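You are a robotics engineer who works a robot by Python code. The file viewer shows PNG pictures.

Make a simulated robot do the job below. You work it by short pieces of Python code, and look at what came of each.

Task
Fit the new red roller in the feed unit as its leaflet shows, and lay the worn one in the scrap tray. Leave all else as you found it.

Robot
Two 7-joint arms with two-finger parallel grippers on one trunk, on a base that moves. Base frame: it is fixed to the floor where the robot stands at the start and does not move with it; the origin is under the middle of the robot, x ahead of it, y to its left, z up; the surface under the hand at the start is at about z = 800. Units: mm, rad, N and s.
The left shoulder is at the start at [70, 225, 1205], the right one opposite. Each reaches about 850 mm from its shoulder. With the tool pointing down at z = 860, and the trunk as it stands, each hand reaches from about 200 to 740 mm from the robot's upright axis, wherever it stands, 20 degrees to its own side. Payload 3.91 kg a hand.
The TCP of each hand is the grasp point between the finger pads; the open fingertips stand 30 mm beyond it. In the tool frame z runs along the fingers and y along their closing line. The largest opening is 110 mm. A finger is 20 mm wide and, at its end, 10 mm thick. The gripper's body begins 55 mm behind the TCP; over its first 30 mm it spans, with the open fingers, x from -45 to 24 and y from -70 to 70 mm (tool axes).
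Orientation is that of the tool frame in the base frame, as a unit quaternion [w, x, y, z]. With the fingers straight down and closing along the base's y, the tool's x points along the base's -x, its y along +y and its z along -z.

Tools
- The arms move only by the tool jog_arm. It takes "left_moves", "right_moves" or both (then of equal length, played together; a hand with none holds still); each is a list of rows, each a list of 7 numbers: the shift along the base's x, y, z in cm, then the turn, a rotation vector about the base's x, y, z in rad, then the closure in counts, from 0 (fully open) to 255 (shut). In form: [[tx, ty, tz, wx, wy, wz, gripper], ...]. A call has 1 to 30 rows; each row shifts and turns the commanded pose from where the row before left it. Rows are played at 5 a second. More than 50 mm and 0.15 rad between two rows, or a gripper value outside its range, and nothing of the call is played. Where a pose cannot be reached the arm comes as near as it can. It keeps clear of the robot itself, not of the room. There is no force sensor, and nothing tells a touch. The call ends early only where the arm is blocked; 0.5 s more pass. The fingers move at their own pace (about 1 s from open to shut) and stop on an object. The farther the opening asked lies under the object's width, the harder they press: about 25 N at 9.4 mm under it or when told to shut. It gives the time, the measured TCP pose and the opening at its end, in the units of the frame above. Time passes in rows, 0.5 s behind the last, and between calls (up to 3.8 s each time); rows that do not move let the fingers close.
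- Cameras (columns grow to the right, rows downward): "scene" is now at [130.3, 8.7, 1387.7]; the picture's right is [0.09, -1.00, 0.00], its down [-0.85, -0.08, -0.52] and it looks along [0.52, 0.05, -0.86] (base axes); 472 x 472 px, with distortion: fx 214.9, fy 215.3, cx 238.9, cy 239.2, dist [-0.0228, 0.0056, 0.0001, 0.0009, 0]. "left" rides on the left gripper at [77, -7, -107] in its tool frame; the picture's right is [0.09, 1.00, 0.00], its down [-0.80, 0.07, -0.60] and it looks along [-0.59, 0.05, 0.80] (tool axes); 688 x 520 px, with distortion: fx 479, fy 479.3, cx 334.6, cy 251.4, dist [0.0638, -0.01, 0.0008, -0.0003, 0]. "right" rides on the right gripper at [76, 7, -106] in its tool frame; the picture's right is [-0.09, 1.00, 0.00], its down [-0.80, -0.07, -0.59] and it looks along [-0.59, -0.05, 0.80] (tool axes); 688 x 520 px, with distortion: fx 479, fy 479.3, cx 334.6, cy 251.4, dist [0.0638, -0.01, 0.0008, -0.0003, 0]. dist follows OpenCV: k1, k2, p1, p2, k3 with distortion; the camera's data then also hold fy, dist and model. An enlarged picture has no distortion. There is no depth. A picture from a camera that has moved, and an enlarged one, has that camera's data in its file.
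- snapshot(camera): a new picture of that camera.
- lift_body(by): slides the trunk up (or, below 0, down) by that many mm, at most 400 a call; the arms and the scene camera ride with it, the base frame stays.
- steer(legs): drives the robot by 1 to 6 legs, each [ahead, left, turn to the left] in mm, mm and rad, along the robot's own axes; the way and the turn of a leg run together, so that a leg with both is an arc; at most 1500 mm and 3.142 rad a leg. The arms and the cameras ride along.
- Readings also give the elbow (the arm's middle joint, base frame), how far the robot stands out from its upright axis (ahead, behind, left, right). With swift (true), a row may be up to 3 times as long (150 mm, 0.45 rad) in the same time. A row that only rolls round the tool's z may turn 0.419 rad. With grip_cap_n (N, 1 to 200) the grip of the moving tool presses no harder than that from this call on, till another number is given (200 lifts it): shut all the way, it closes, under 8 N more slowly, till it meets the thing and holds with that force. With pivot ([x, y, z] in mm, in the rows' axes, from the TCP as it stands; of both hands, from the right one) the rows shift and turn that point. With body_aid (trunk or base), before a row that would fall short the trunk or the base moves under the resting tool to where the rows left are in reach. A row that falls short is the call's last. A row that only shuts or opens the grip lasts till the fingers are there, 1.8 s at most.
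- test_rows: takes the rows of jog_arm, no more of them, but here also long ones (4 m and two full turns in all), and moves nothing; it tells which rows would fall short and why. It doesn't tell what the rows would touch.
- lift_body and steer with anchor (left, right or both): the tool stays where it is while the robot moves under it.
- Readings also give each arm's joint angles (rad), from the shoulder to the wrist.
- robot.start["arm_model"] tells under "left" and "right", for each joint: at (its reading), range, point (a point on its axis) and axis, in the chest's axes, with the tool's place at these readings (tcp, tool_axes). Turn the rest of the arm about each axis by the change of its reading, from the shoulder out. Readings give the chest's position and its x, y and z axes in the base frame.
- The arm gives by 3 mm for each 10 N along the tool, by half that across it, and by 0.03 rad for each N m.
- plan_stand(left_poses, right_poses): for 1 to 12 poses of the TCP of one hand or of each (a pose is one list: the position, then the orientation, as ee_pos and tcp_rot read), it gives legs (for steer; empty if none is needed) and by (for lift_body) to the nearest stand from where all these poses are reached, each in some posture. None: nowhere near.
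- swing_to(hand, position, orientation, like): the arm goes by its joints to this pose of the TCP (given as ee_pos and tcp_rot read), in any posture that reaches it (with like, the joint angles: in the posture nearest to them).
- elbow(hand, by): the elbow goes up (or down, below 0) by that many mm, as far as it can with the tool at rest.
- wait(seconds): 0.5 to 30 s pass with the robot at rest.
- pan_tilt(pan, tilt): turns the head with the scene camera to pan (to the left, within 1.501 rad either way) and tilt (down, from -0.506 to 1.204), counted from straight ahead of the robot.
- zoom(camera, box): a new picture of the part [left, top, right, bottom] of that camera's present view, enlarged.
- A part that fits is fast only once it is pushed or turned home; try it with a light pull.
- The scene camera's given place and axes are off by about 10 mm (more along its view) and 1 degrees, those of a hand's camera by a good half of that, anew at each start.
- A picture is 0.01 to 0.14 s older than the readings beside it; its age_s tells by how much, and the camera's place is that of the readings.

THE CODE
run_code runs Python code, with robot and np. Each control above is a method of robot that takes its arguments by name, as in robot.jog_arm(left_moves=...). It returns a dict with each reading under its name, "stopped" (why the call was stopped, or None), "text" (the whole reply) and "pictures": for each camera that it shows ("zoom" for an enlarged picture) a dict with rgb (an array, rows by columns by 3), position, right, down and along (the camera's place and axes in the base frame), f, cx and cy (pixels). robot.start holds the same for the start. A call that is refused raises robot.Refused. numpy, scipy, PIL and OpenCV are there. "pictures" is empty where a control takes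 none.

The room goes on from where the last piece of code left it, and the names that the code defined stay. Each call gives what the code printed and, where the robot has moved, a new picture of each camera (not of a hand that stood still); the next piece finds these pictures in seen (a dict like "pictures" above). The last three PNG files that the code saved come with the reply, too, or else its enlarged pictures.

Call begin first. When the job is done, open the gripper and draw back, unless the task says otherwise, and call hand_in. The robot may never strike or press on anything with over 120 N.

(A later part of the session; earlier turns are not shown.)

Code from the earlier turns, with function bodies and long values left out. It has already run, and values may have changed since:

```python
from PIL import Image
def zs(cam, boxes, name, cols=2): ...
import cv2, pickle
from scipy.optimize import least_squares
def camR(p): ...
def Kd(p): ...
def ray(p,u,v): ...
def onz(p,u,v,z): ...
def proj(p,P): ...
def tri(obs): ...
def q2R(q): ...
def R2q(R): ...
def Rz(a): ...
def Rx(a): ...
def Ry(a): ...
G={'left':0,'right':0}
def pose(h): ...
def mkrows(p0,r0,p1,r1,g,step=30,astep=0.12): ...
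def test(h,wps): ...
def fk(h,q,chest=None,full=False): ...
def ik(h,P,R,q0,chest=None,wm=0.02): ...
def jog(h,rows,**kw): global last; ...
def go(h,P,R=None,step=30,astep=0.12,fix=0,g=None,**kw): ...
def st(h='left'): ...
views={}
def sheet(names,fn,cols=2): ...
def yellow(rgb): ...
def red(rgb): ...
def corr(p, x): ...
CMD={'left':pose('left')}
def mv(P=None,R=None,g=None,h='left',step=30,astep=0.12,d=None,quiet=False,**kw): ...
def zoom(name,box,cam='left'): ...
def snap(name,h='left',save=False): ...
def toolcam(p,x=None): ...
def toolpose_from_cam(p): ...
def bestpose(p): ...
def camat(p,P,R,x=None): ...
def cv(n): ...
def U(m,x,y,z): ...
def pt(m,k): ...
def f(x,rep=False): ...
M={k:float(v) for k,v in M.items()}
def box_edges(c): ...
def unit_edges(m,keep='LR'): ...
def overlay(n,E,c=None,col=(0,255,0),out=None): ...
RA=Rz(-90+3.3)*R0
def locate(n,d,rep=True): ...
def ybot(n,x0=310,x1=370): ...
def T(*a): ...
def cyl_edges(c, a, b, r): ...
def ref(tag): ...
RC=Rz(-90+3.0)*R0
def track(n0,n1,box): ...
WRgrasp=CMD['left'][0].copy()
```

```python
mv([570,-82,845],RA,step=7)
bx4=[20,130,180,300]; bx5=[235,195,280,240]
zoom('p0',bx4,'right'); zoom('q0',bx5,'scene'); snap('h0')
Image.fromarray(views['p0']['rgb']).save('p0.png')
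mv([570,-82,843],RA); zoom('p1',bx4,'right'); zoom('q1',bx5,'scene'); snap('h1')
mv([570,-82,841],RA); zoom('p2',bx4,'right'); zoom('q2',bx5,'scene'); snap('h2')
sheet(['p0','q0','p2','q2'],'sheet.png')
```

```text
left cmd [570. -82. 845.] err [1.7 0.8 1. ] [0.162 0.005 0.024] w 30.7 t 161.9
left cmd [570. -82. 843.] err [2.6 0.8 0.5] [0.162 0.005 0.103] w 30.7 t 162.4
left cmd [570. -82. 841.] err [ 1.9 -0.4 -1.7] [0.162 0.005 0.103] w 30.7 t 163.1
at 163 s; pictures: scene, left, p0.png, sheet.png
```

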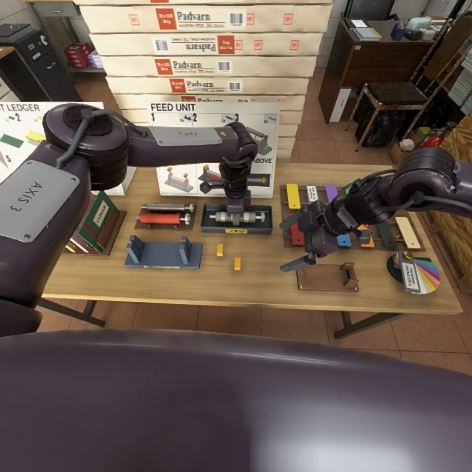

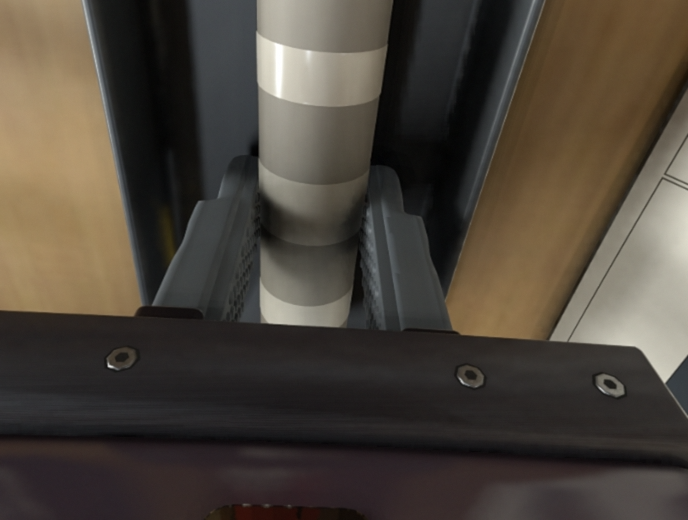

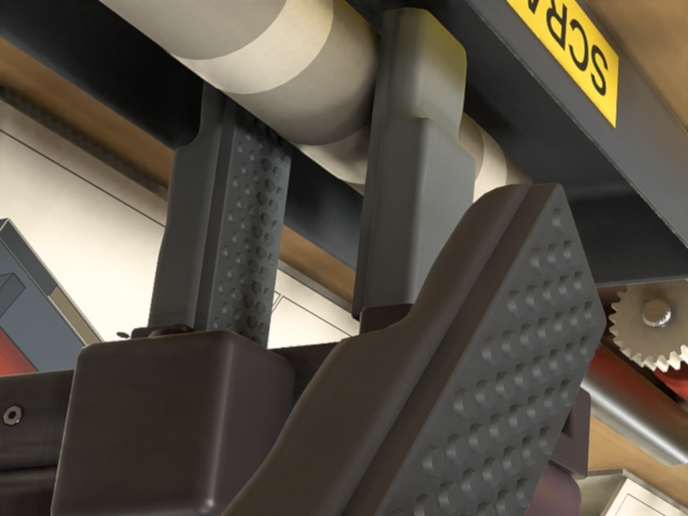

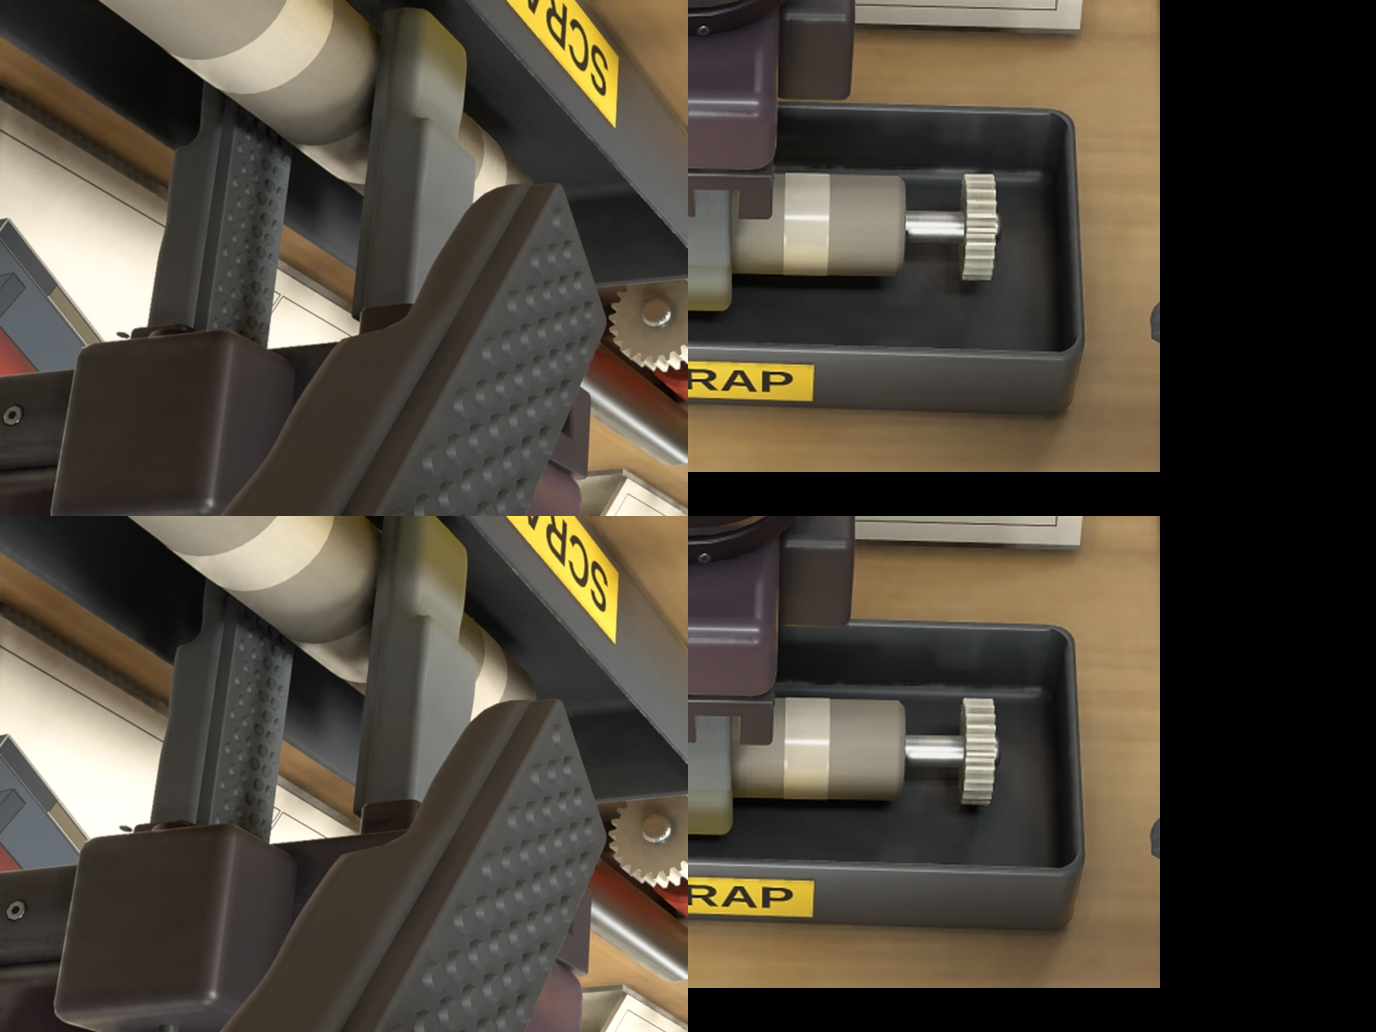

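```python
prev='p2'
for k,z in enumerate((839.5,838,836.5,835,833.5)):
    mv([570,-82,z],RA); n=f'p{k+3}'; zoom(n,bx4,'right'); zoom('q3',bx5,'scene')
    t=track(prev,n,[70,290,250,380]); t2=track(prev,n,[200,25,340,100]); print(z,t,t2,track('q2','q3',[260,170,320,300]))
    prev=n
    if t[1]>-4: break
snap('h3'); print(track('h0','h3',[265,20,380,120]))
sheet([n,'q3'],'sheet.png')
```

```text
left cmd [570.  -82.  839.5] err [ 1.8 -0.6  1.5] [0.162 0.005 0.024] w 30.7 t 163.5
839.5 [-1.345 -9.095  0.985] [-1.106 -7.962  0.999] [0.134 2.775 0.987]
left cmd [570. -82. 838.] err [0.9 1.4 0.5] [ 0.167 -0.157  0.103] w 30.7 t 164.0
838 [ 6.802 -6.443  0.971] [ 5.468 -5.142  0.998] [-2.921  7.133  0.98 ]
left cmd [570.  -82.  836.5] err [2.4 0.4 0.7] [ 0.162  0.005 -0.059] w 30.7 t 164.7
836.5 [-1.128 -3.471  0.988] [-0.174 -3.228  0.999] [-1.9    8.525  0.973]
[ 0.289 -0.007  0.993]
at 165 s; pictures: scene, left, sheet.png
```

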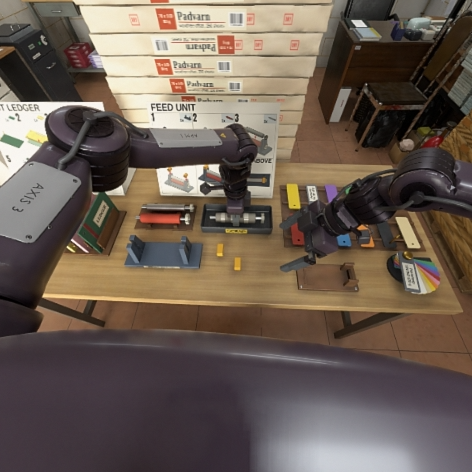

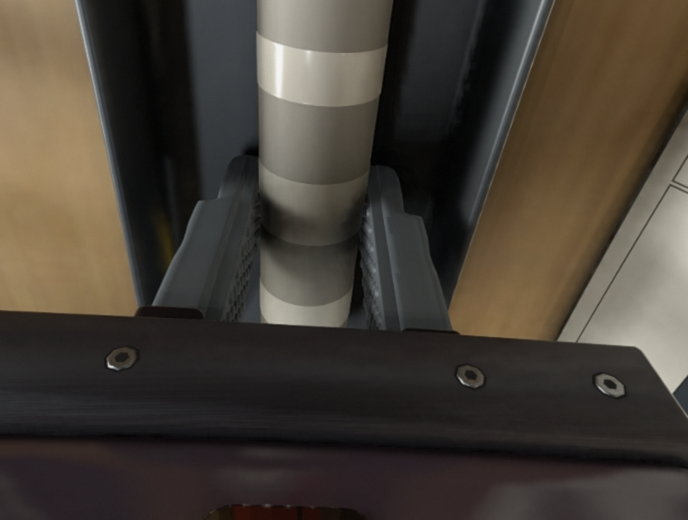

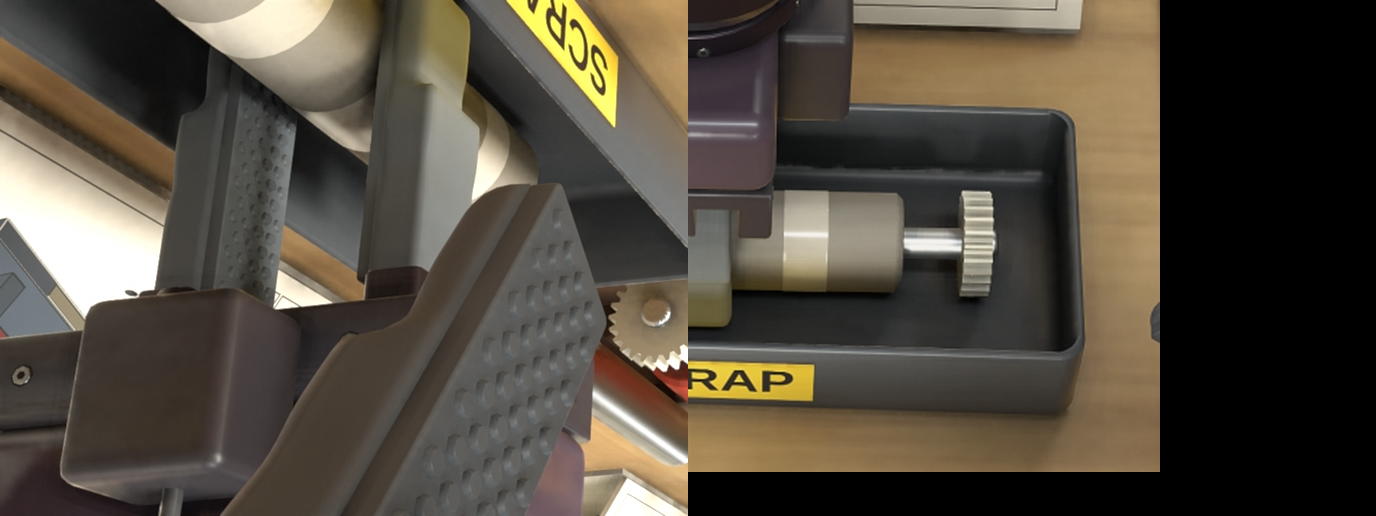

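```python
mv([570,-82,835],RA); zoom('p9',bx4,'right'); snap('h4')
print(track(prev,'p9',[70,290,250,380]),track(prev,'p9',[200,25,340,100]),track('h0','h4',[265,20,380,120]),track('h0','h4',[265,270,345,315]))
```

```text
left cmd [570. -82. 835.] err [2.2 0.4 2.1] [0.162 0.005 0.103] w 30.7 t 165.0
[ 0.539 -0.395  0.992] [-0.107 -0.729  0.999] [ 0.37  -0.003  0.992] [0.879 0.037 0.99 ]
at 165 s; pictures: scene, 332_zoom.png
```

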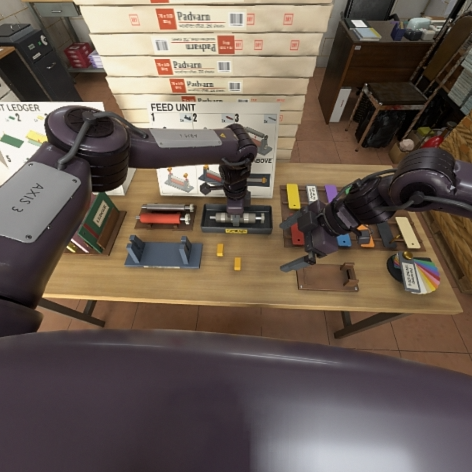

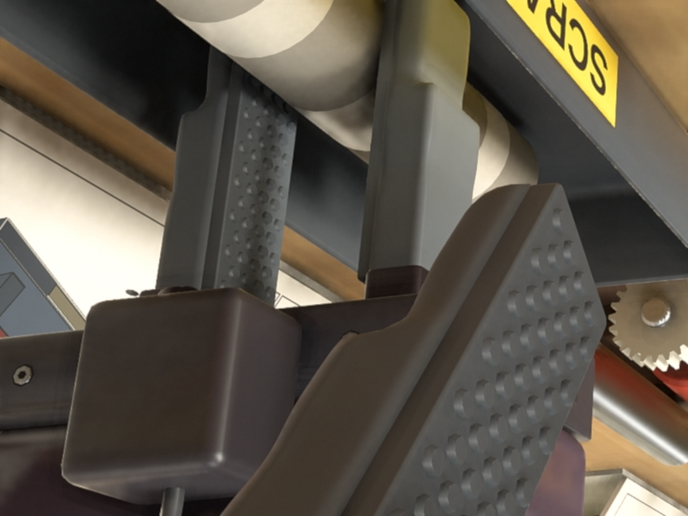

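```python
mv([570,-82,836.2],RA)
jog('left',[[0,0,0,0,0,0,g] for g in (195,185,175,165,155,150)]); G['left']=150
last=robot.wait(seconds=1.0)
mv([570,-82,900],RA,step=12); mv([570,-60,950],RA); zoom('a',[195,180,280,250],'scene')
RED=np.array([543.4,165.5])
mv([*RED,950],RC,g=155); mv([*RED,900],RC,step=15); snap('v48'); zoom('z48',[190,150,430,332]); zoom('z48b',[190,0,430,182])
RY=Rz(3).apply([0,1,0]); RCn=np.array([543.3,168.5,826])
for n in('z48','z48b'):
    c=camat(views[n],*CMD['left']); overlay(n,cyl_edges(c,RCn-66.5*RY,RCn+66.5*RY,16),c)
sheet(['a','v43','z48o','z48bo'],'sheet.png')
```

```text
left cmd [570.  -82.  836.2] err [2.2 0.4 0.9] [0.162 0.005 0.103] w 30.7 t 165.3
left cmd [570. -82. 900.] err [ 2.3  0.3 -0.1] [ 0.329 -0.153  0.186] w 45.2 t 169.8
left cmd [570. -60. 950.] err [ 1.3 -0.3  2.1] [0.324 0.009 0.024] w 45.2 t 170.8
left cmd [543.4 165.5 950. ] err [2.8 0.3 1.3] [ 0.32   0.17  -0.245] w 43.2 t 173.4
left cmd [543.4 165.5 900. ] err [ 2.4 -0.3 -0.6] [ 0.32   0.17  -0.245] w 43.2 t 174.6
at 175 s; pictures: scene, left, sheet.png
```

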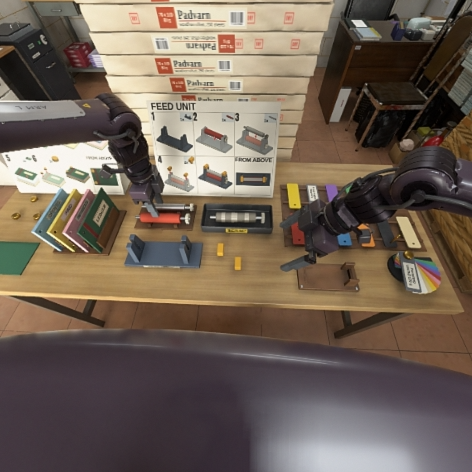

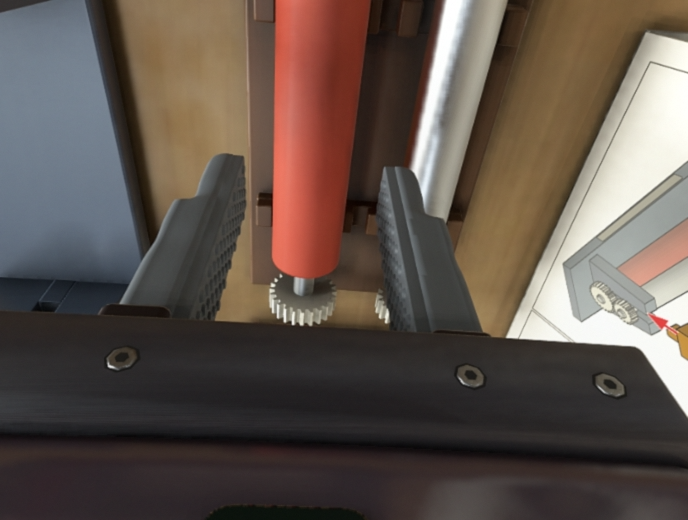

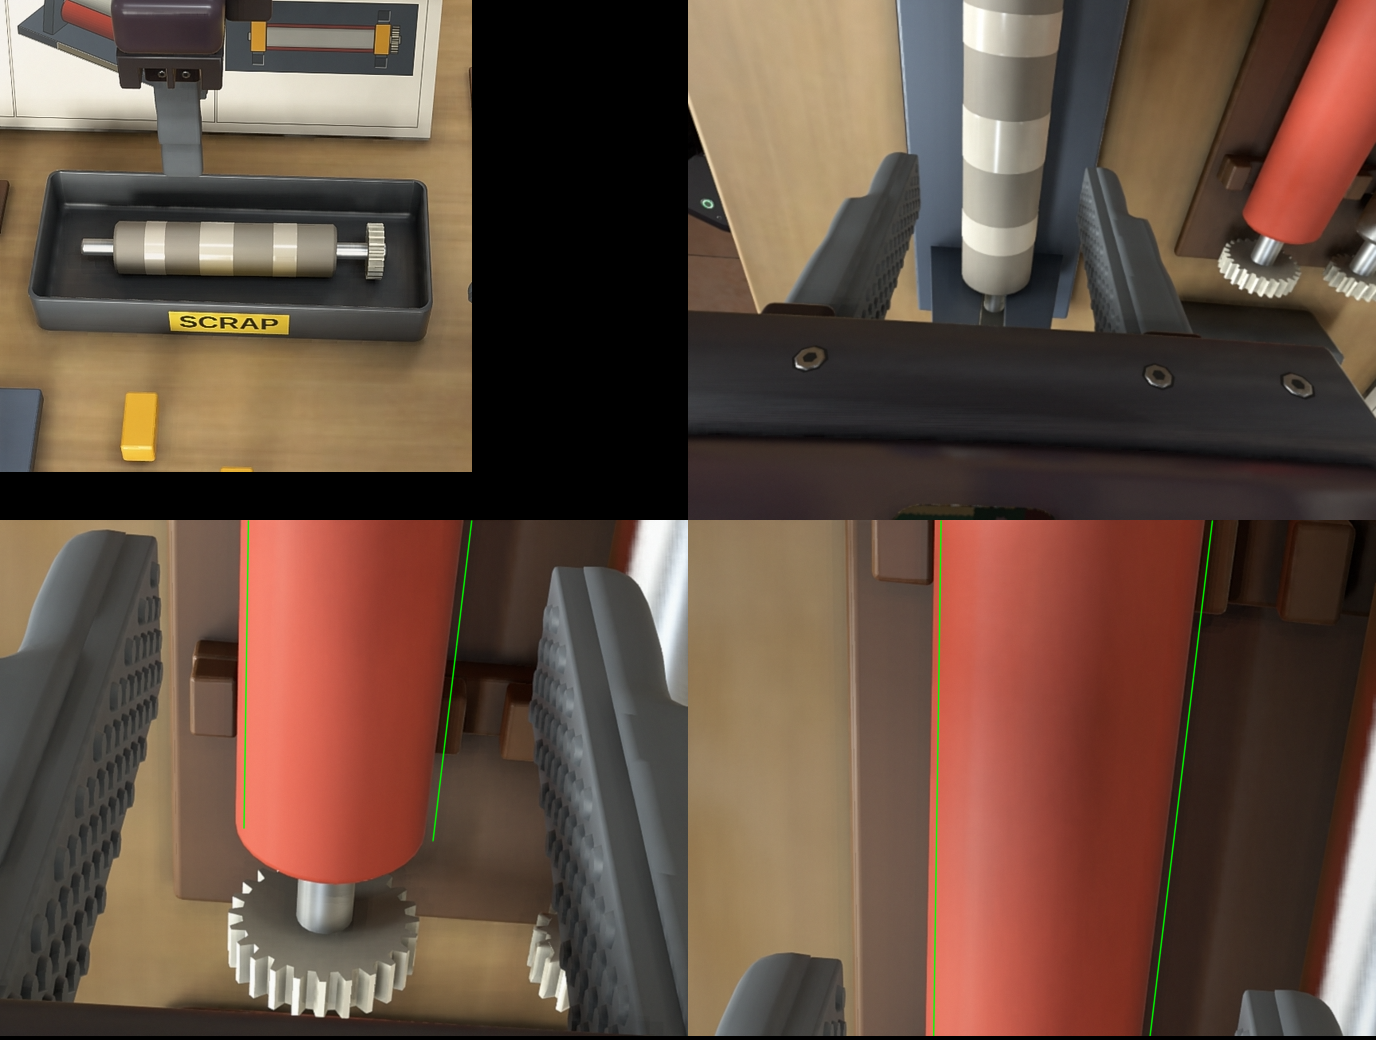

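```python
RED=np.array([542.2,165.5])
mv([*RED,893],RC,step=7); snap('v49')
def crop(n,box,k,name): views[name]={'rgb':cv2.resize(views[n]['rgb'][box[1]:box[3],box[0]:box[2]],None,fx=k,fy=k,interpolation=cv2.INTER_CUBIC)}
crop('v43',[240,210,380,330],4,'a'); crop('v49',[240,210,380,330],4,'b'); crop('v43',[240,0,400,100],4,'c'); crop('v49',[240,0,400,100],4,'d')
sheet(list('abcd'),'sheet.png')
```

```text
left cmd [542.2 165.5 893. ] err [ 2.4  0.  -0.8] [ 0.158  0.166 -0.083] w 43.2 t 175.4
at 175 s; pictures: scene, left, sheet.png
```

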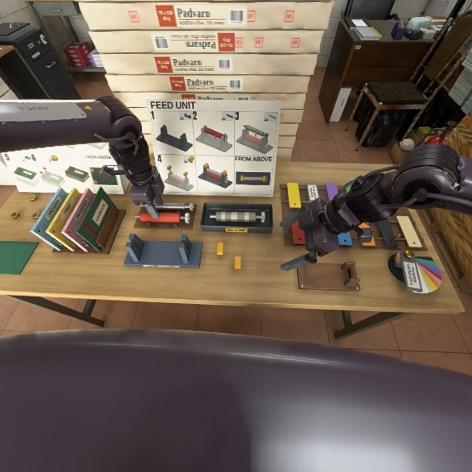

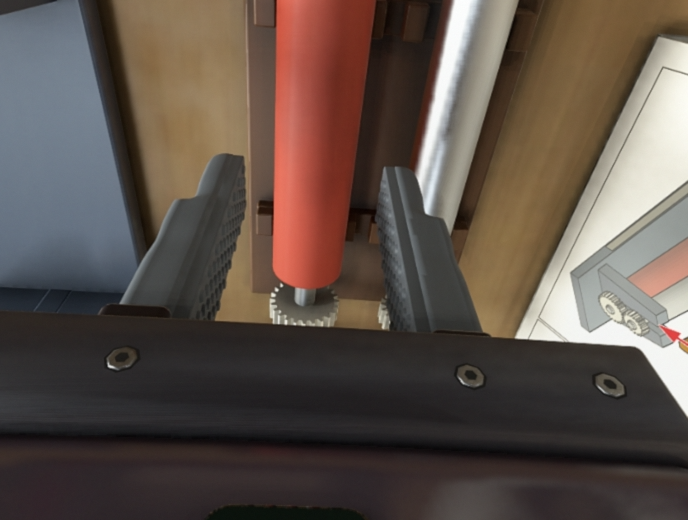

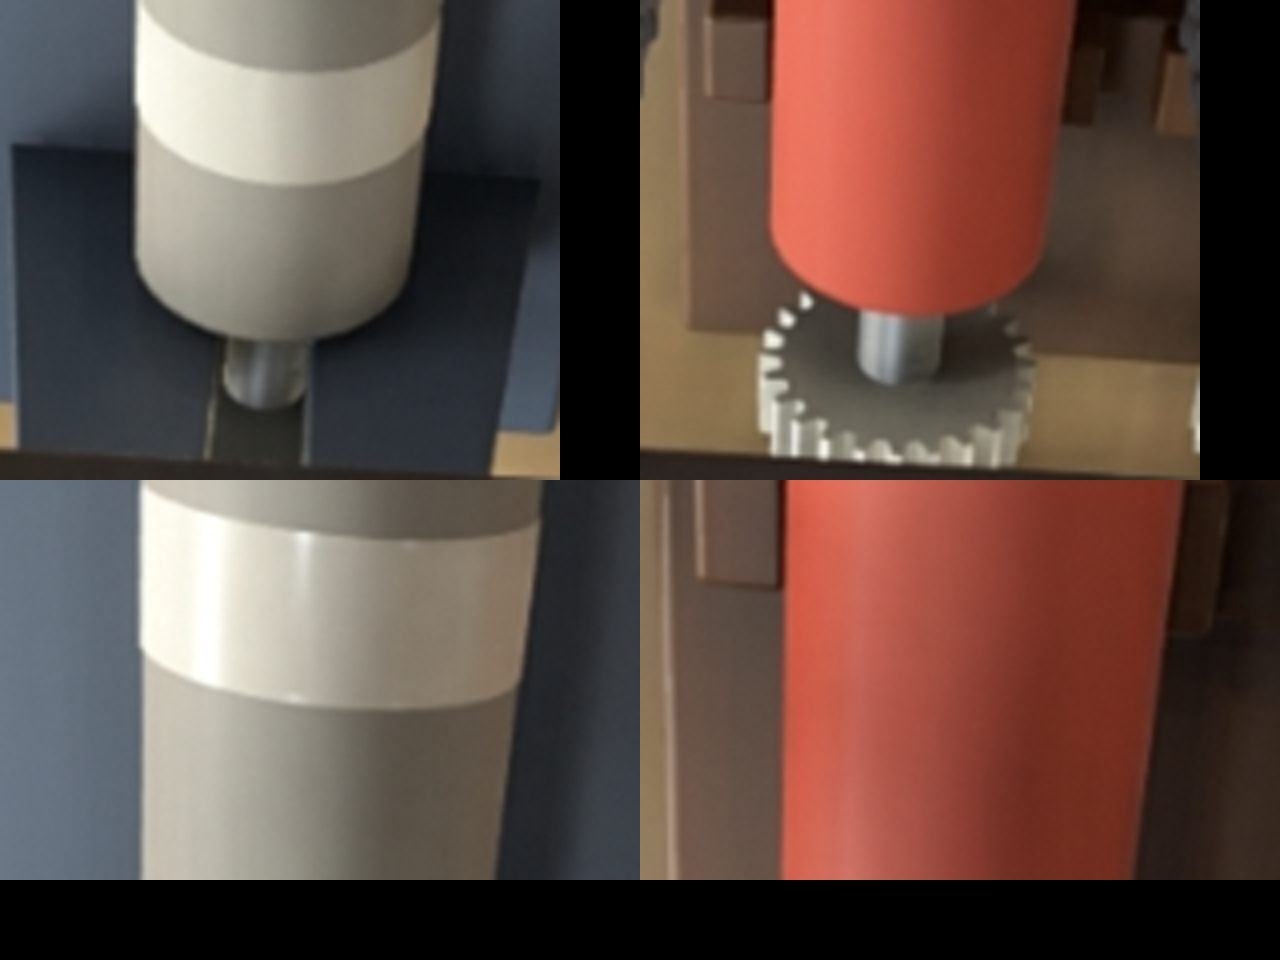

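```python
RED=np.array([541.7,168.5])
mv([*RED,893],RC); snap('v50'); crop('v50',[240,210,380,330],4,'b')
mv([*RED,846],RC,step=8); snap('v51')
crop('v44',[190,0,430,330],2,'c'); crop('v51',[190,0,430,330],2,'d')
sheet(list('abcd'),'sheet.png')
```

```text
left cmd [541.7 168.5 893. ] err [0.4 1.  0.3] [ 0.241  0.087 -0.162] w 43.2 t 175.9
left cmd [541.7 168.5 846. ] err [1.7 1.1 0. ] [ 0.158  0.166 -0.245] w 43.2 t 177.5
at 177 s; pictures: scene, left, sheet.png
```

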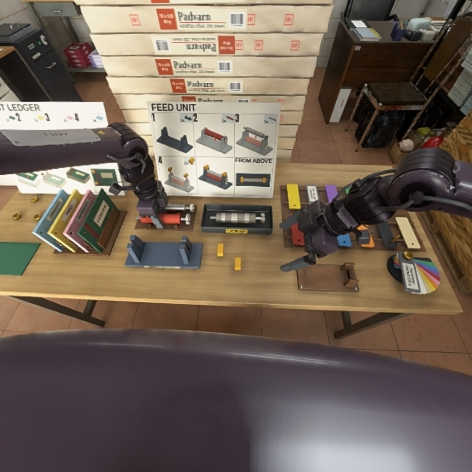

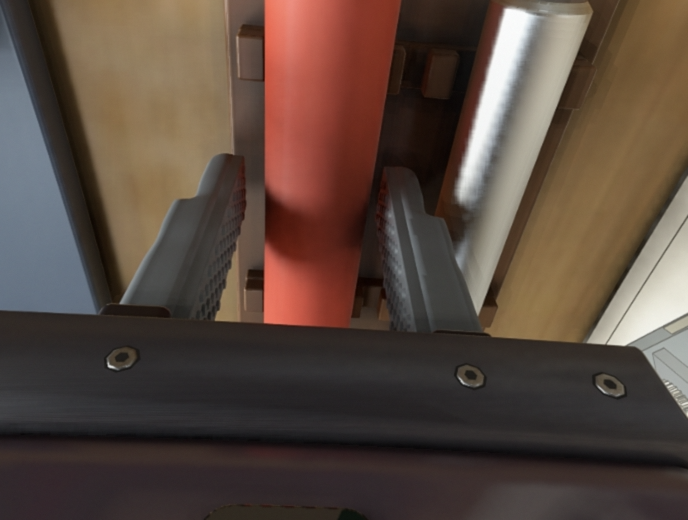

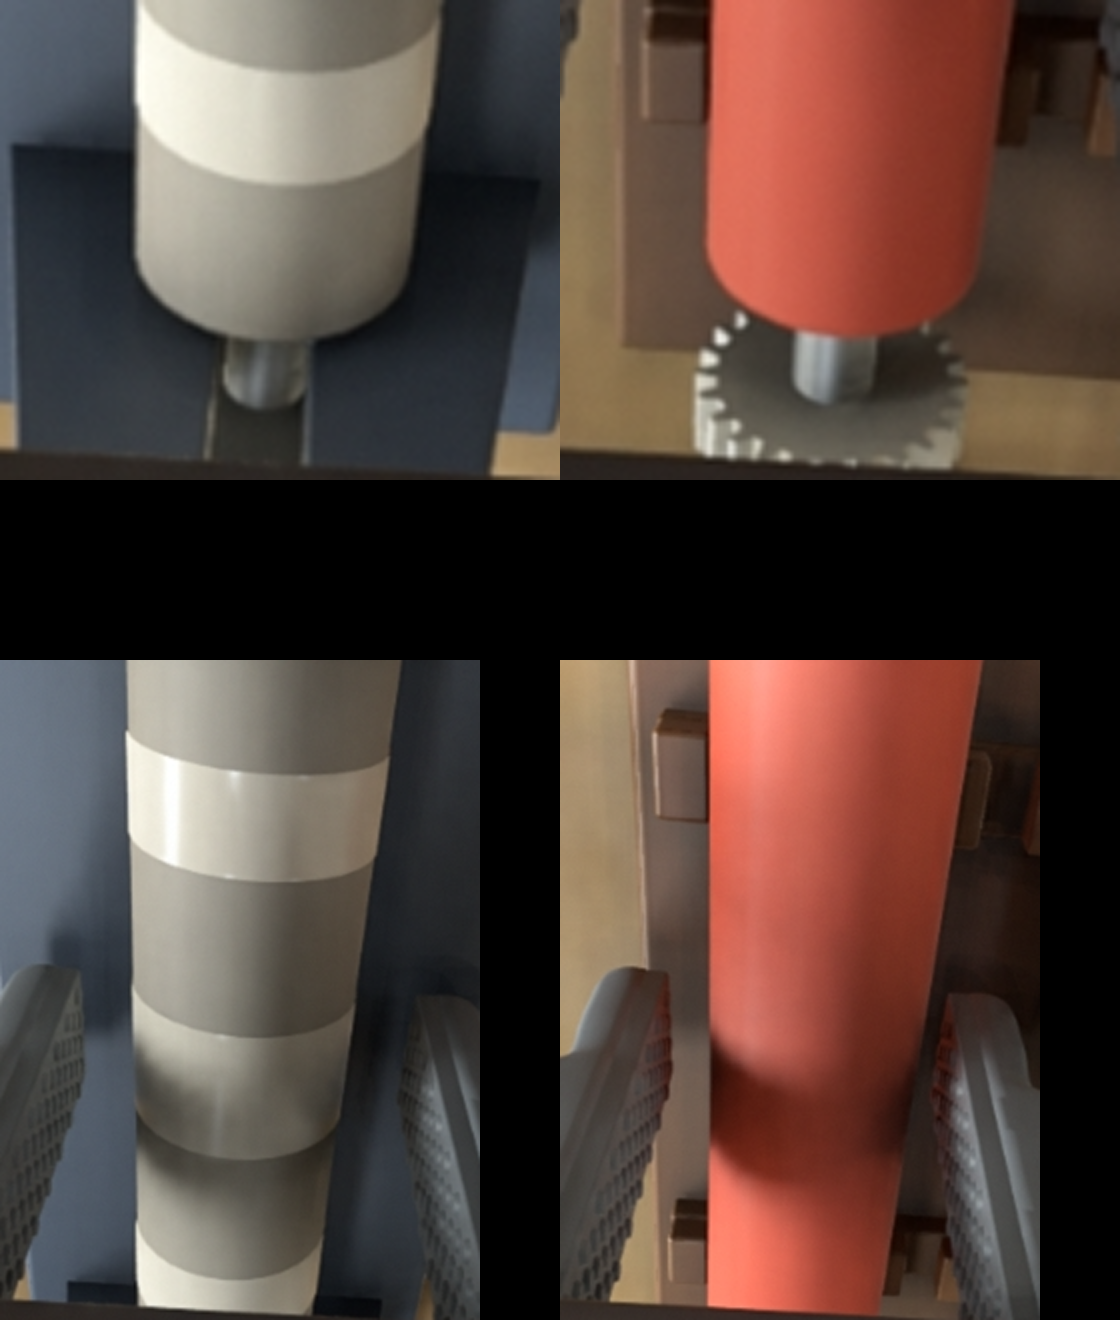

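```python
mv(d=[1.1,0,0]); snap('v52')
mv(g=255); snap('v53')
mv(d=[0,0,15],step=4); mv(d=[0,0,75],step=15); snap('v54')
crop('v46',[190,0,430,330],2,'c'); crop('v54',[190,0,430,330],2,'d'); crop('v52',[190,0,430,330],2,'a'); crop('v53',[190,0,430,330],2,'b')
sheet(list('abcd'),'sheet.png')
```

```text
left cmd [542.8 168.5 846. ] err [ 2.2  0.6 -0.4] [ 0.158  0.166 -0.245] w 43.2 t 177.9
left cmd [542.8 168.5 846. ] err [ 2.6  0.5 -0.3] [ 0.075  0.245 -0.245] w 30.9 t 178.9
left cmd [542.8 168.5 861. ] err [2.4 0.2 0.7] [ 0.153  0.328 -0.083] w 30.9 t 180.0
left cmd [542.8 168.5 936. ] err [ 1.7 -0.5  0.8] [ 0.153  0.328 -0.083] w 30.9 t 181.5
at 181 s; pictures: scene, left, sheet.png
```

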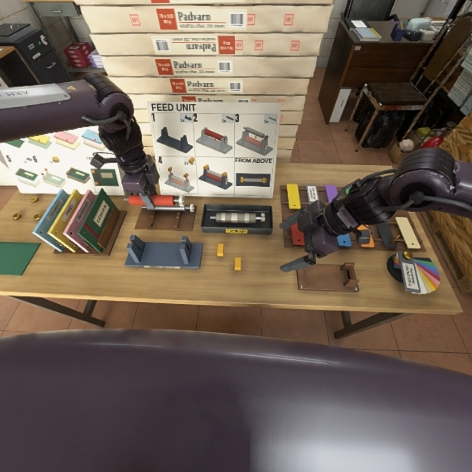

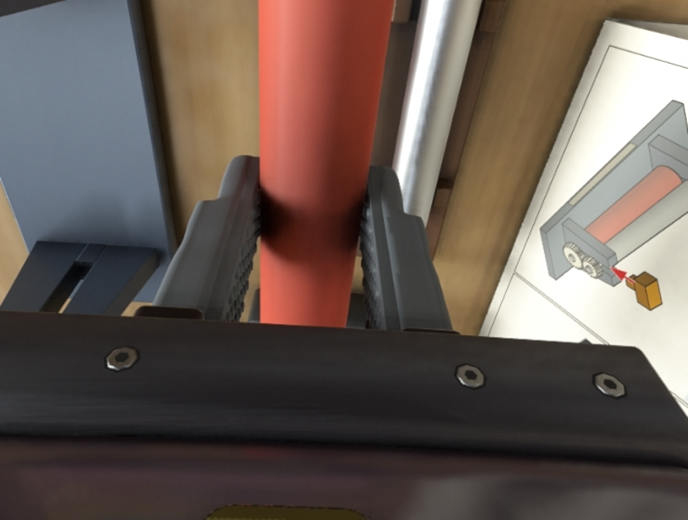

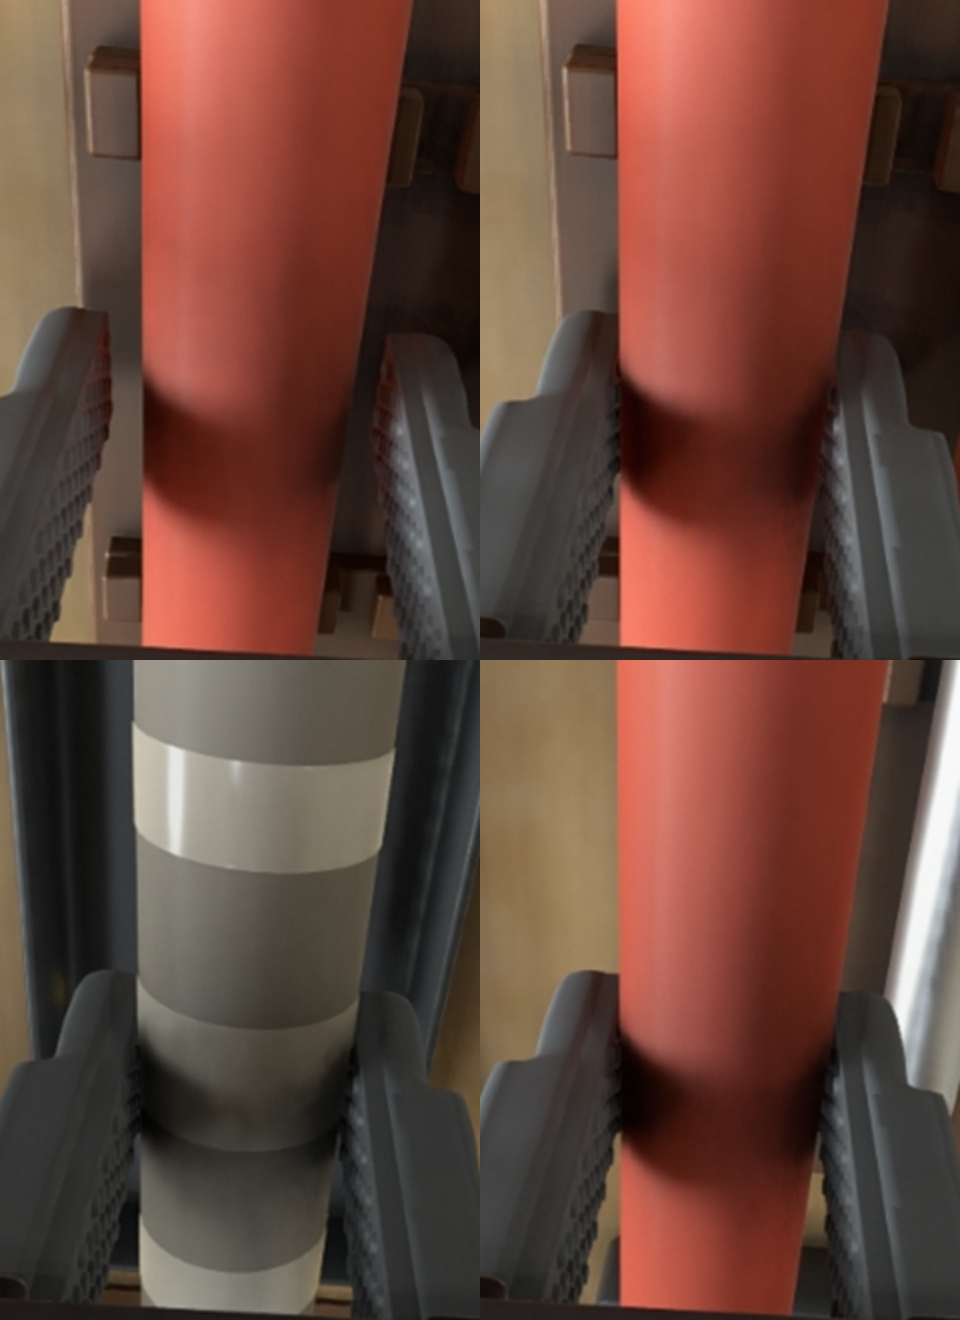

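```python
mv([*WRgrasp[:2],940],RA,step=20)
mv([*WRgrasp[:2],922],RA,step=6); ref('R69'); zoom('sR69full',[110,205,210,285],'scene')
def cmpref(a,b,sbox,rbox):
    s_fix=track('s'+a,'s'+b,[190,330,300,450]); s_g=track('s'+a,'s'+b,sbox)
    r_fix=track('r'+a,'r'+b,[100,10,420,130]); r_g=track('r'+a,'r'+b,rbox)
    print('scene fix',s_fix,'gear',s_g,'diff',(s_g-s_fix)[:2]); print('right fix',r_fix,'gear',r_g,'diff',(r_g-r_fix)[:2])
cmpref('W69','R69',[150,135,290,185],[235,355,305,420])
sheet(['sW69','sR69','rW69','rR69','lW69','lR69'],'sheet.png',2)
```

```text
left cmd [419.192 126.824 940.   ] err [0.908 0.876 3.1  ] [0.162 0.005 0.103] w 30.9 t 183.3
left cmd [419.192 126.824 922.   ] err [1.308 0.876 1.5  ] [ 0.315  0.333 -0.059] w 30.9 t 184.2
scene fix [1.803 4.076 0.997] gear [10.977  4.689  0.902] diff [9.174 0.613]
right fix [0.324 0.302 0.996] gear [-4.287 -3.268  0.961] diff [-4.612 -3.57 ]
at 184 s; pictures: scene, left, sheet.png
```

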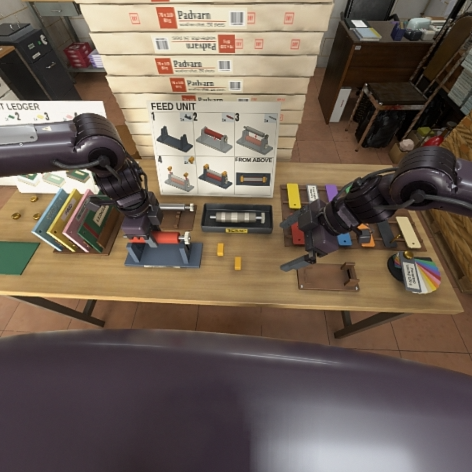

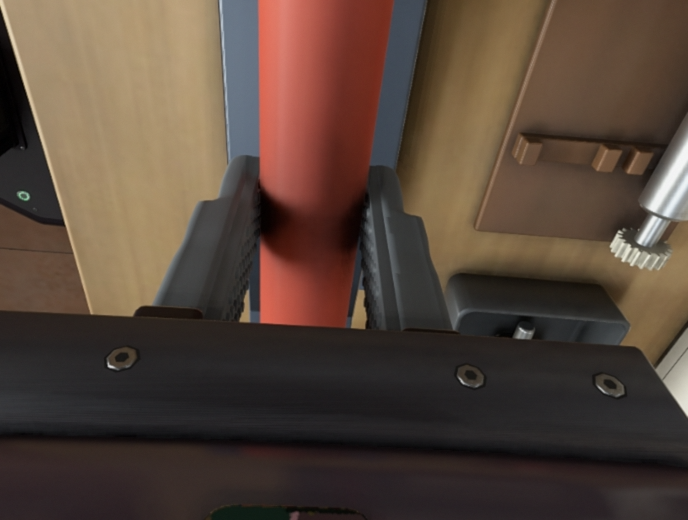

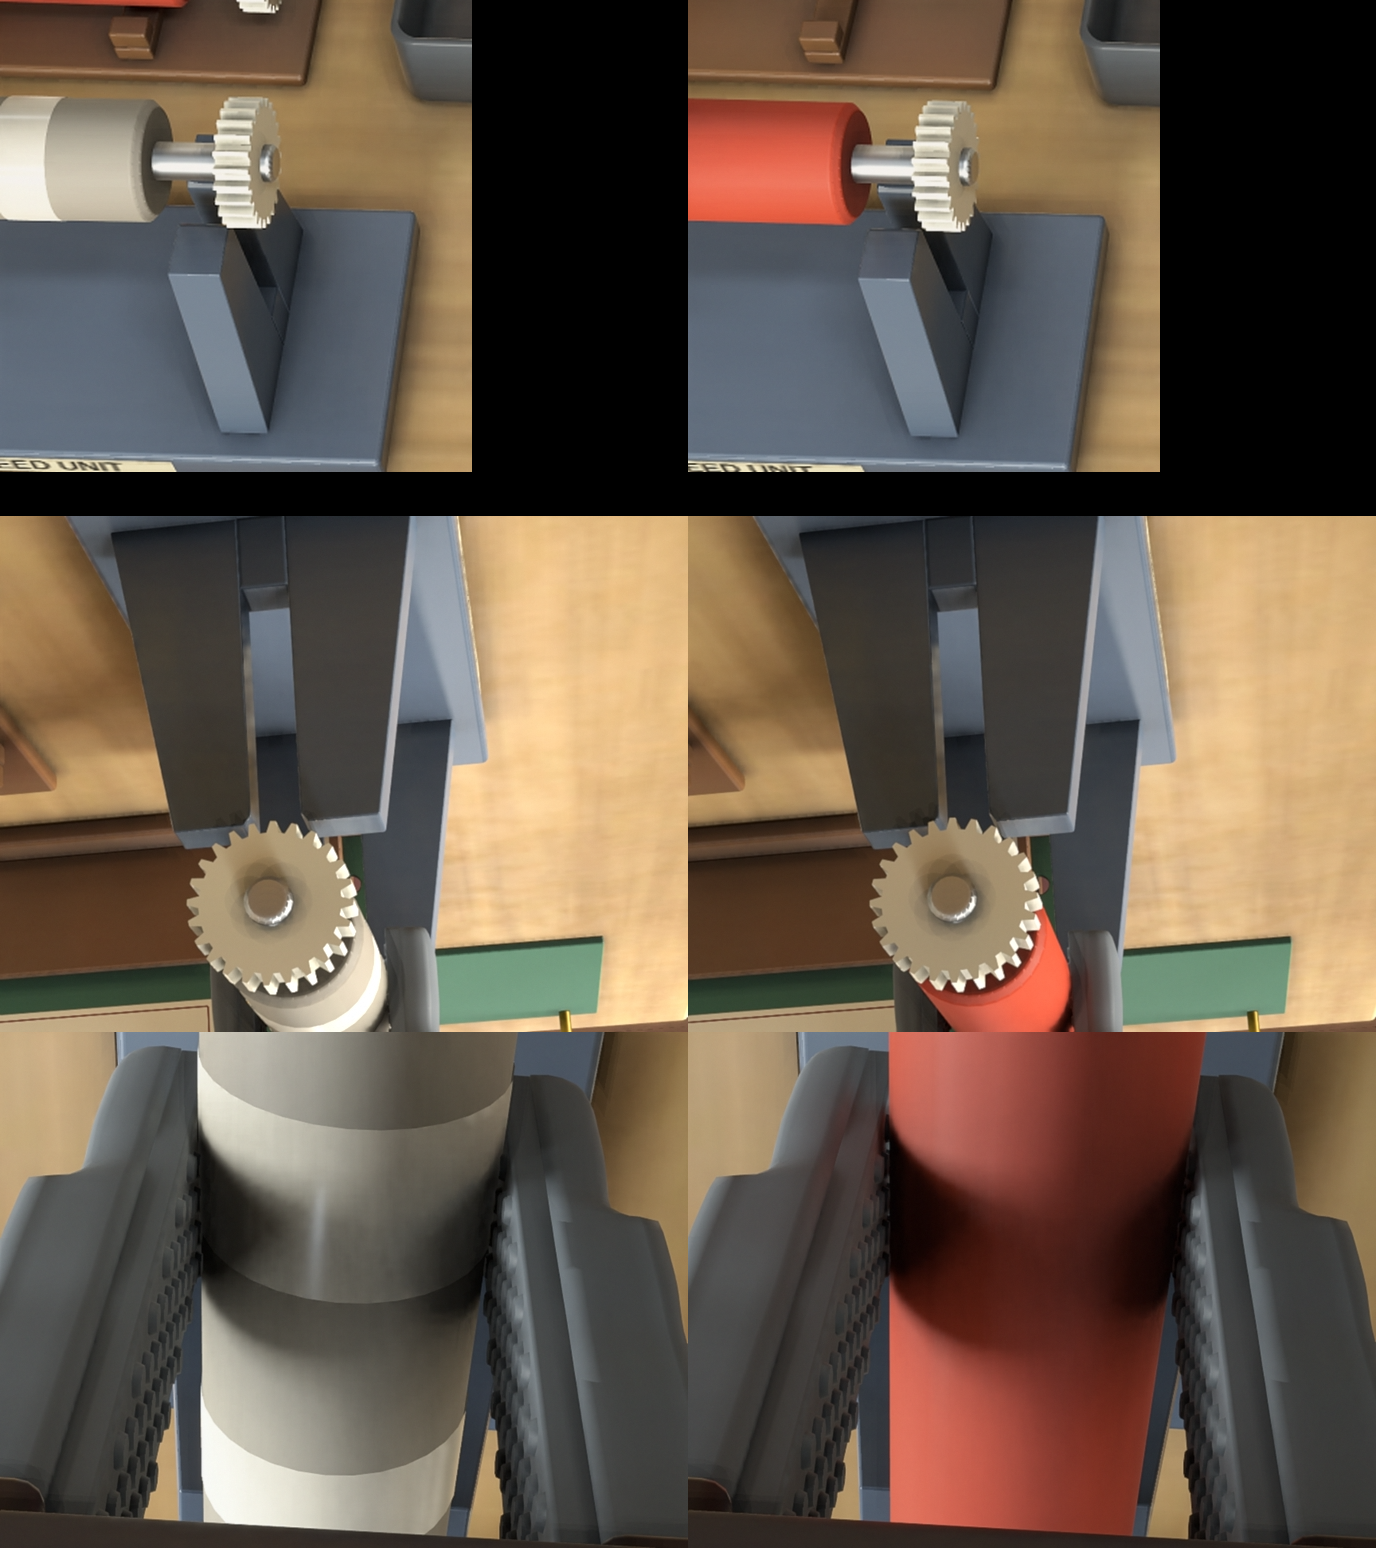

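```python
def pnp(n,d,sp=8,sr=0.02):
    p=views[n]; X=[pt(M,k) for k in d]; uv=np.array(list(d.values()))
    def f(x): return np.r_[((proj(corr(p,x),X)-uv)/1.5).ravel(),x[:3]/sr,x[3:]/sp]
    s=least_squares(f,np.zeros(6),x_scale='jac'); print(n,s.x*[57.3,57.3,57.3,1,1,1],np.round(s.fun[:-6]*1.5,1)); return corr(p,s.x)
CS=pnp('sR69',{'ut_FR_o':(226,279),'ut_FR_i':(172,279),'ub_FR_o':(270,437),'ub_FR_i':(223,435),'ut_BR_i':(199,140),'pl_BR':(417,214),'pl_FR':(383,463),'ub_BR_o':(305,234)})
CR=pnp('rR69',{'ub_BR_o':(111,18),'ut_BR_o':(172,317),'ut_FR_o':(379,298),'ut_FR_i':(386,315),'ut_BR_i':(185,334),'pl_FL':(487,246),'ub_FL_i':(452,203)})
def toU(X): return np.r_[Rz(-M['yaw']).apply(X-np.array([M['cx'],M['cy'],0]))]
def shaft(tag,sb=(268,146,292,186),rb=(238,358,292,410)):
    sf=track('sR69','s'+tag,[190,330,300,450]); rf=track('rR69','r'+tag,[395,110,490,260])
    sg=track('sR69','s'+tag,sb); rg_=track('rR69','r'+tag,rb)
    su=np.array([282,166])+sg[:2]-sf[:2]; ru=np.array([264,380])+rg_[:2]-rf[:2]
    X,e=tri([(CS,*su),(CR,*ru)]); print(tag,toU(X),e,np.round([sf[2],sg[2],rf[2],rg_[2]],2)); return toU(X)
for t in ('W_pre','W0','W6','W25','W47','W57','W69','R69','S_pre','S0','S6','S20','S29','S38'):
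    try: shaft(t)
    except Exception as ex: print(t,ex)
```

```text
sR69 [ 0.709  0.036  0.35   2.761 10.536  8.874] [-2.   1.2  1.   0.1  1.2 -1.   1.5 -0.   1.7 -1.  -1.5 -1.  -1.4  1.8 -0.6 -0.1]
rR69 [ -0.003   0.056   0.243  -2.662  -4.028 -12.916] [-0.9 -0.3  1.  -0.1  0.5  0.4 -0.6  0.5 -0.3 -0.6  0.4  0.9 -0.1 -0.8]
W_pre [ 39.087 -77.35  768.189] [3.68, 3.68] [0.69 0.85 0.81 0.92]
W0 [  3.388 -94.208 832.897] [3.27, 3.27] [0.68 0.84 0.85 0.9 ]
W6 [ 38.299 -78.178 774.619] [3.11, 3.11] [0.84 0.87 0.81 0.91]
W25 [  0.615 -95.428 856.71 ] [0.21, 0.21] [1.   0.88 0.96 0.92]
W47 [  0.736 -94.896 878.511] [0.33, 0.33] [1.   0.93 1.   0.94]
W57 [  2.473 -95.387 888.773] [0.42, 0.42] [1.   0.97 1.   0.93]
W69 [  0.866 -94.959 901.727] [0.35, 0.35] [1.   0.98 1.   0.96]
R69 [  1.355 -97.192 901.395] [0.24, 0.24] [1. 1. 1. 1.]
S_pre [  2.867 -94.116 860.677] [2.81, 2.81] [0.67 0.91 0.98 0.94]
S0 [  2.555 -94.518 860.698] [2.82, 2.82] [0.67 0.91 0.98 0.93]
S6 [  2.56  -95.115 865.997] [2.8, 2.8] [0.67 0.9  0.99 0.94]
S20 [  2.788 -93.958 880.313] [2.74, 2.74] [0.67 0.89 0.99 0.97]
S29 [  2.669 -94.12  889.664] [2.68, 2.68] [0.67 0.95 0.99 0.94]
S38 [  2.549 -93.403 899.098] [2.61, 2.61] [0.67 0.97 0.99 0.95]
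at 184 s; pictures: none, as the robot has not moved
```

```python
def track2(n0,n1,box,ctr,rad=25):
    a=cv2.cvtColor(views[n0]['rgb'],cv2.COLOR_RGB2GRAY); b=cv2.cvtColor(views[n1]['rgb'],cv2.COLOR_RGB2GRAY)
    t=a[box[1]:box[3],box[0]:box[2]]; r=cv2.matchTemplate(b,t,cv2.TM_CCOEFF_NORMED)
    yy,xx=np.mgrid[:r.shape[0],:r.shape[1]]; r2=np.where(np.hypot(xx-box[0]-ctr[0],yy-box[1]-ctr[1])<rad,r,-1).astype(np.float32)
    _,mx,_,(x,y)=cv2.minMaxLoc(r2)
    def sub(v0,v1,v2): return 0.5*(v0-v2)/(v0-2*v1+v2)
    dx=sub(*r[y,x-1:x+2]) if 0<x<r.shape[1]-1 else 0; dy=sub(*r[y-1:y+2,x]) if 0<y<r.shape[0]-1 else 0
    return np.array([x+dx-box[0],y+dy-box[1],mx])
def shaft(tag,z,sb=(268,146,292,186),rb=(238,358,292,410),rad=22):
    sf=track2('sR69','s'+tag,[200,395,410,455],(0,0)); rf=track2('rR69','r'+tag,[395,110,490,260],(0,0))
    X=U(M,0.7,-95,z); s0_=proj(CS,X)[0]-[282,166]+sf[:2]; r0_=proj(CR,X)[0]-[264,380]+rf[:2]
    sg=track2('sR69','s'+tag,sb,s0_,rad); rg_=track2('rR69','r'+tag,rb,r0_,rad)
    su=np.array([282,166])+sg[:2]-sf[:2]; ru=np.array([264,380])+rg_[:2]-rf[:2]
    X,e=tri([(CS,*su),(CR,*ru)]); print(tag,toU(X),e,np.round([sf[2],sg[2],rf[2],rg_[2]],2)); return toU(X)
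for t,z in (('W25',857),('W47',879),('W69',902),('R69',901),('S_pre',860),('S0',860),('S6',866),('S20',880),('S29',889),('S38',898)): shaft(t,z)
RP=WRgrasp[:2]+np.array([-0.6,2.1])
mv([*RP,921],RA); ref('R68'); shaft('R68',900)
```

```text
W25 [  0.575 -95.531 856.731] [0.18, 0.18] [0.99 0.88 0.96 0.92]
W47 [  0.775 -94.867 878.524] [0.37, 0.37] [0.99 0.93 1.   0.94]
W69 [  0.898 -94.925 901.736] [0.39, 0.39] [0.99 0.98 1.   0.96]
R69 [  1.355 -97.193 901.395] [0.24, 0.24] [1. 1. 1. 1.]
S_pre [ -2.709 -96.552 860.483] [2.37, 2.37] [0.98 0.91 0.49 0.13]
S0 [  2.476 -95.186 856.331] [0.3, 0.3] [0.98 0.91 0.48 0.12]
S6 [ -3.569 -98.568 871.878] [0.12, 0.12] [0.98 0.9  0.49 0.2 ]
S20 [  0.323 -95.692 879.398] [0.08, 0.08] [0.98 0.89 0.99 0.97]
S29 [  0.275 -95.789 888.727] [0.09, 0.09] [0.98 0.95 0.99 0.94]
S38 [  0.189 -95.079 898.141] [0.06, 0.06] [0.98 0.97 0.99 0.95]
left cmd [418.592 128.924 921.   ] err [0.708 0.676 0.1  ] [0.241 0.088 0.024] w 30.9 t 184.6
R68 [  0.405 -94.746 900.688] [0.23, 0.23] [1.   0.98 1.   0.99]
at 185 s; pictures: scene, 371_zoom.png, 372_zoom.png, 373_zoom.png
```

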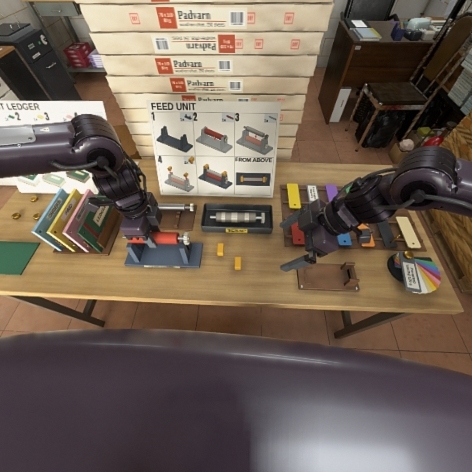

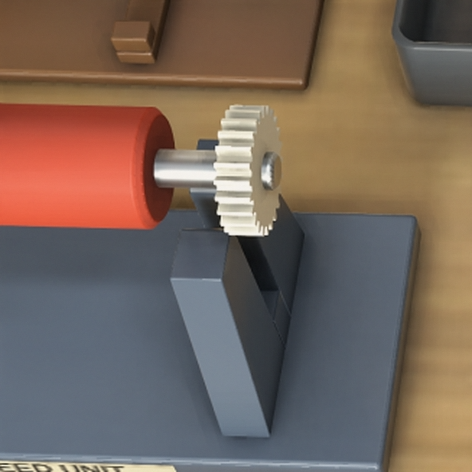

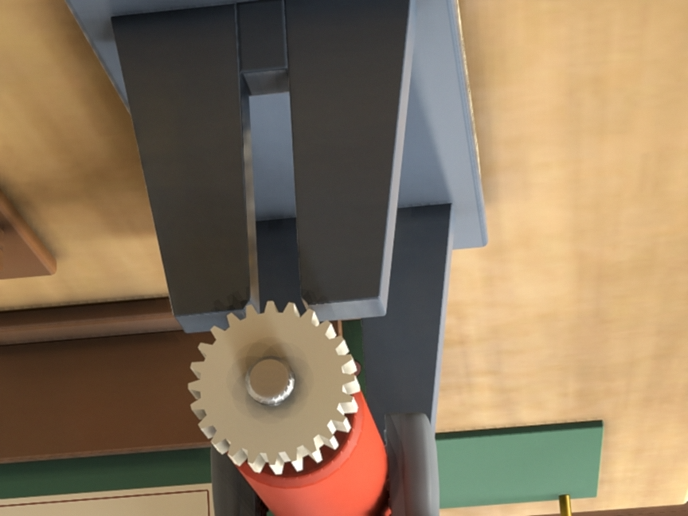

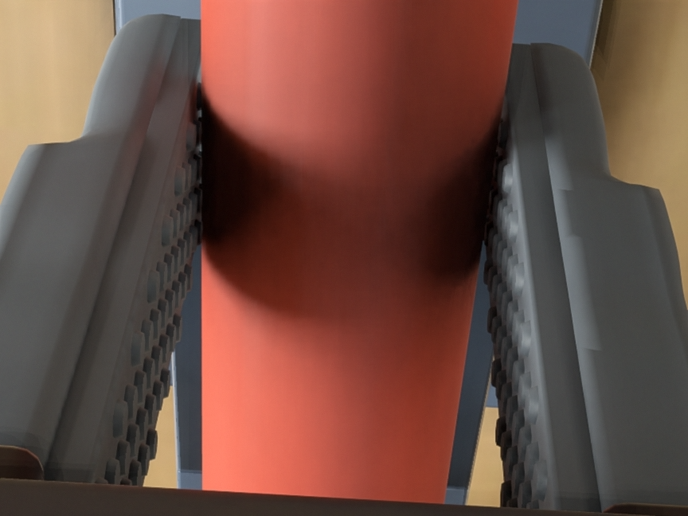

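```python
RP=RP+np.array([0.1,-0.5])
mv([*RP,911],RA,step=3); ref('R58'); X=shaft('R58',890.5)
assert abs(X[2]-890.6)<1.5 and abs(X[0]-0.6)<1.8, X
mv([*RP,900],RA,step=2.5); ref('R47'); X=shaft('R47',879.5); zoom('sR47L',[115,220,160,265],'scene')
sheet(['sW47','sR47','rW47','rR47','sR47L'],'sheet.png',2)
```

```text
left cmd [418.692 128.424 911.   ] err [ 1.608 -0.924  0.1  ] [ 0.236  0.25  -0.059] w 30.9 t 185.7
R58 [ -0.279 -96.305 889.518] [0.29, 0.29] [1.   0.96 1.   0.94]
left cmd [418.692 128.424 900.   ] err [ 1.408 -0.024  0.9  ] [ 0.236  0.25  -0.059] w 30.9 t 187.0
R47 [  0.192 -95.715 878.93 ] [0.26, 0.26] [1.   0.92 1.   0.97]
at 187 s; pictures: scene, left, sheet.png
```

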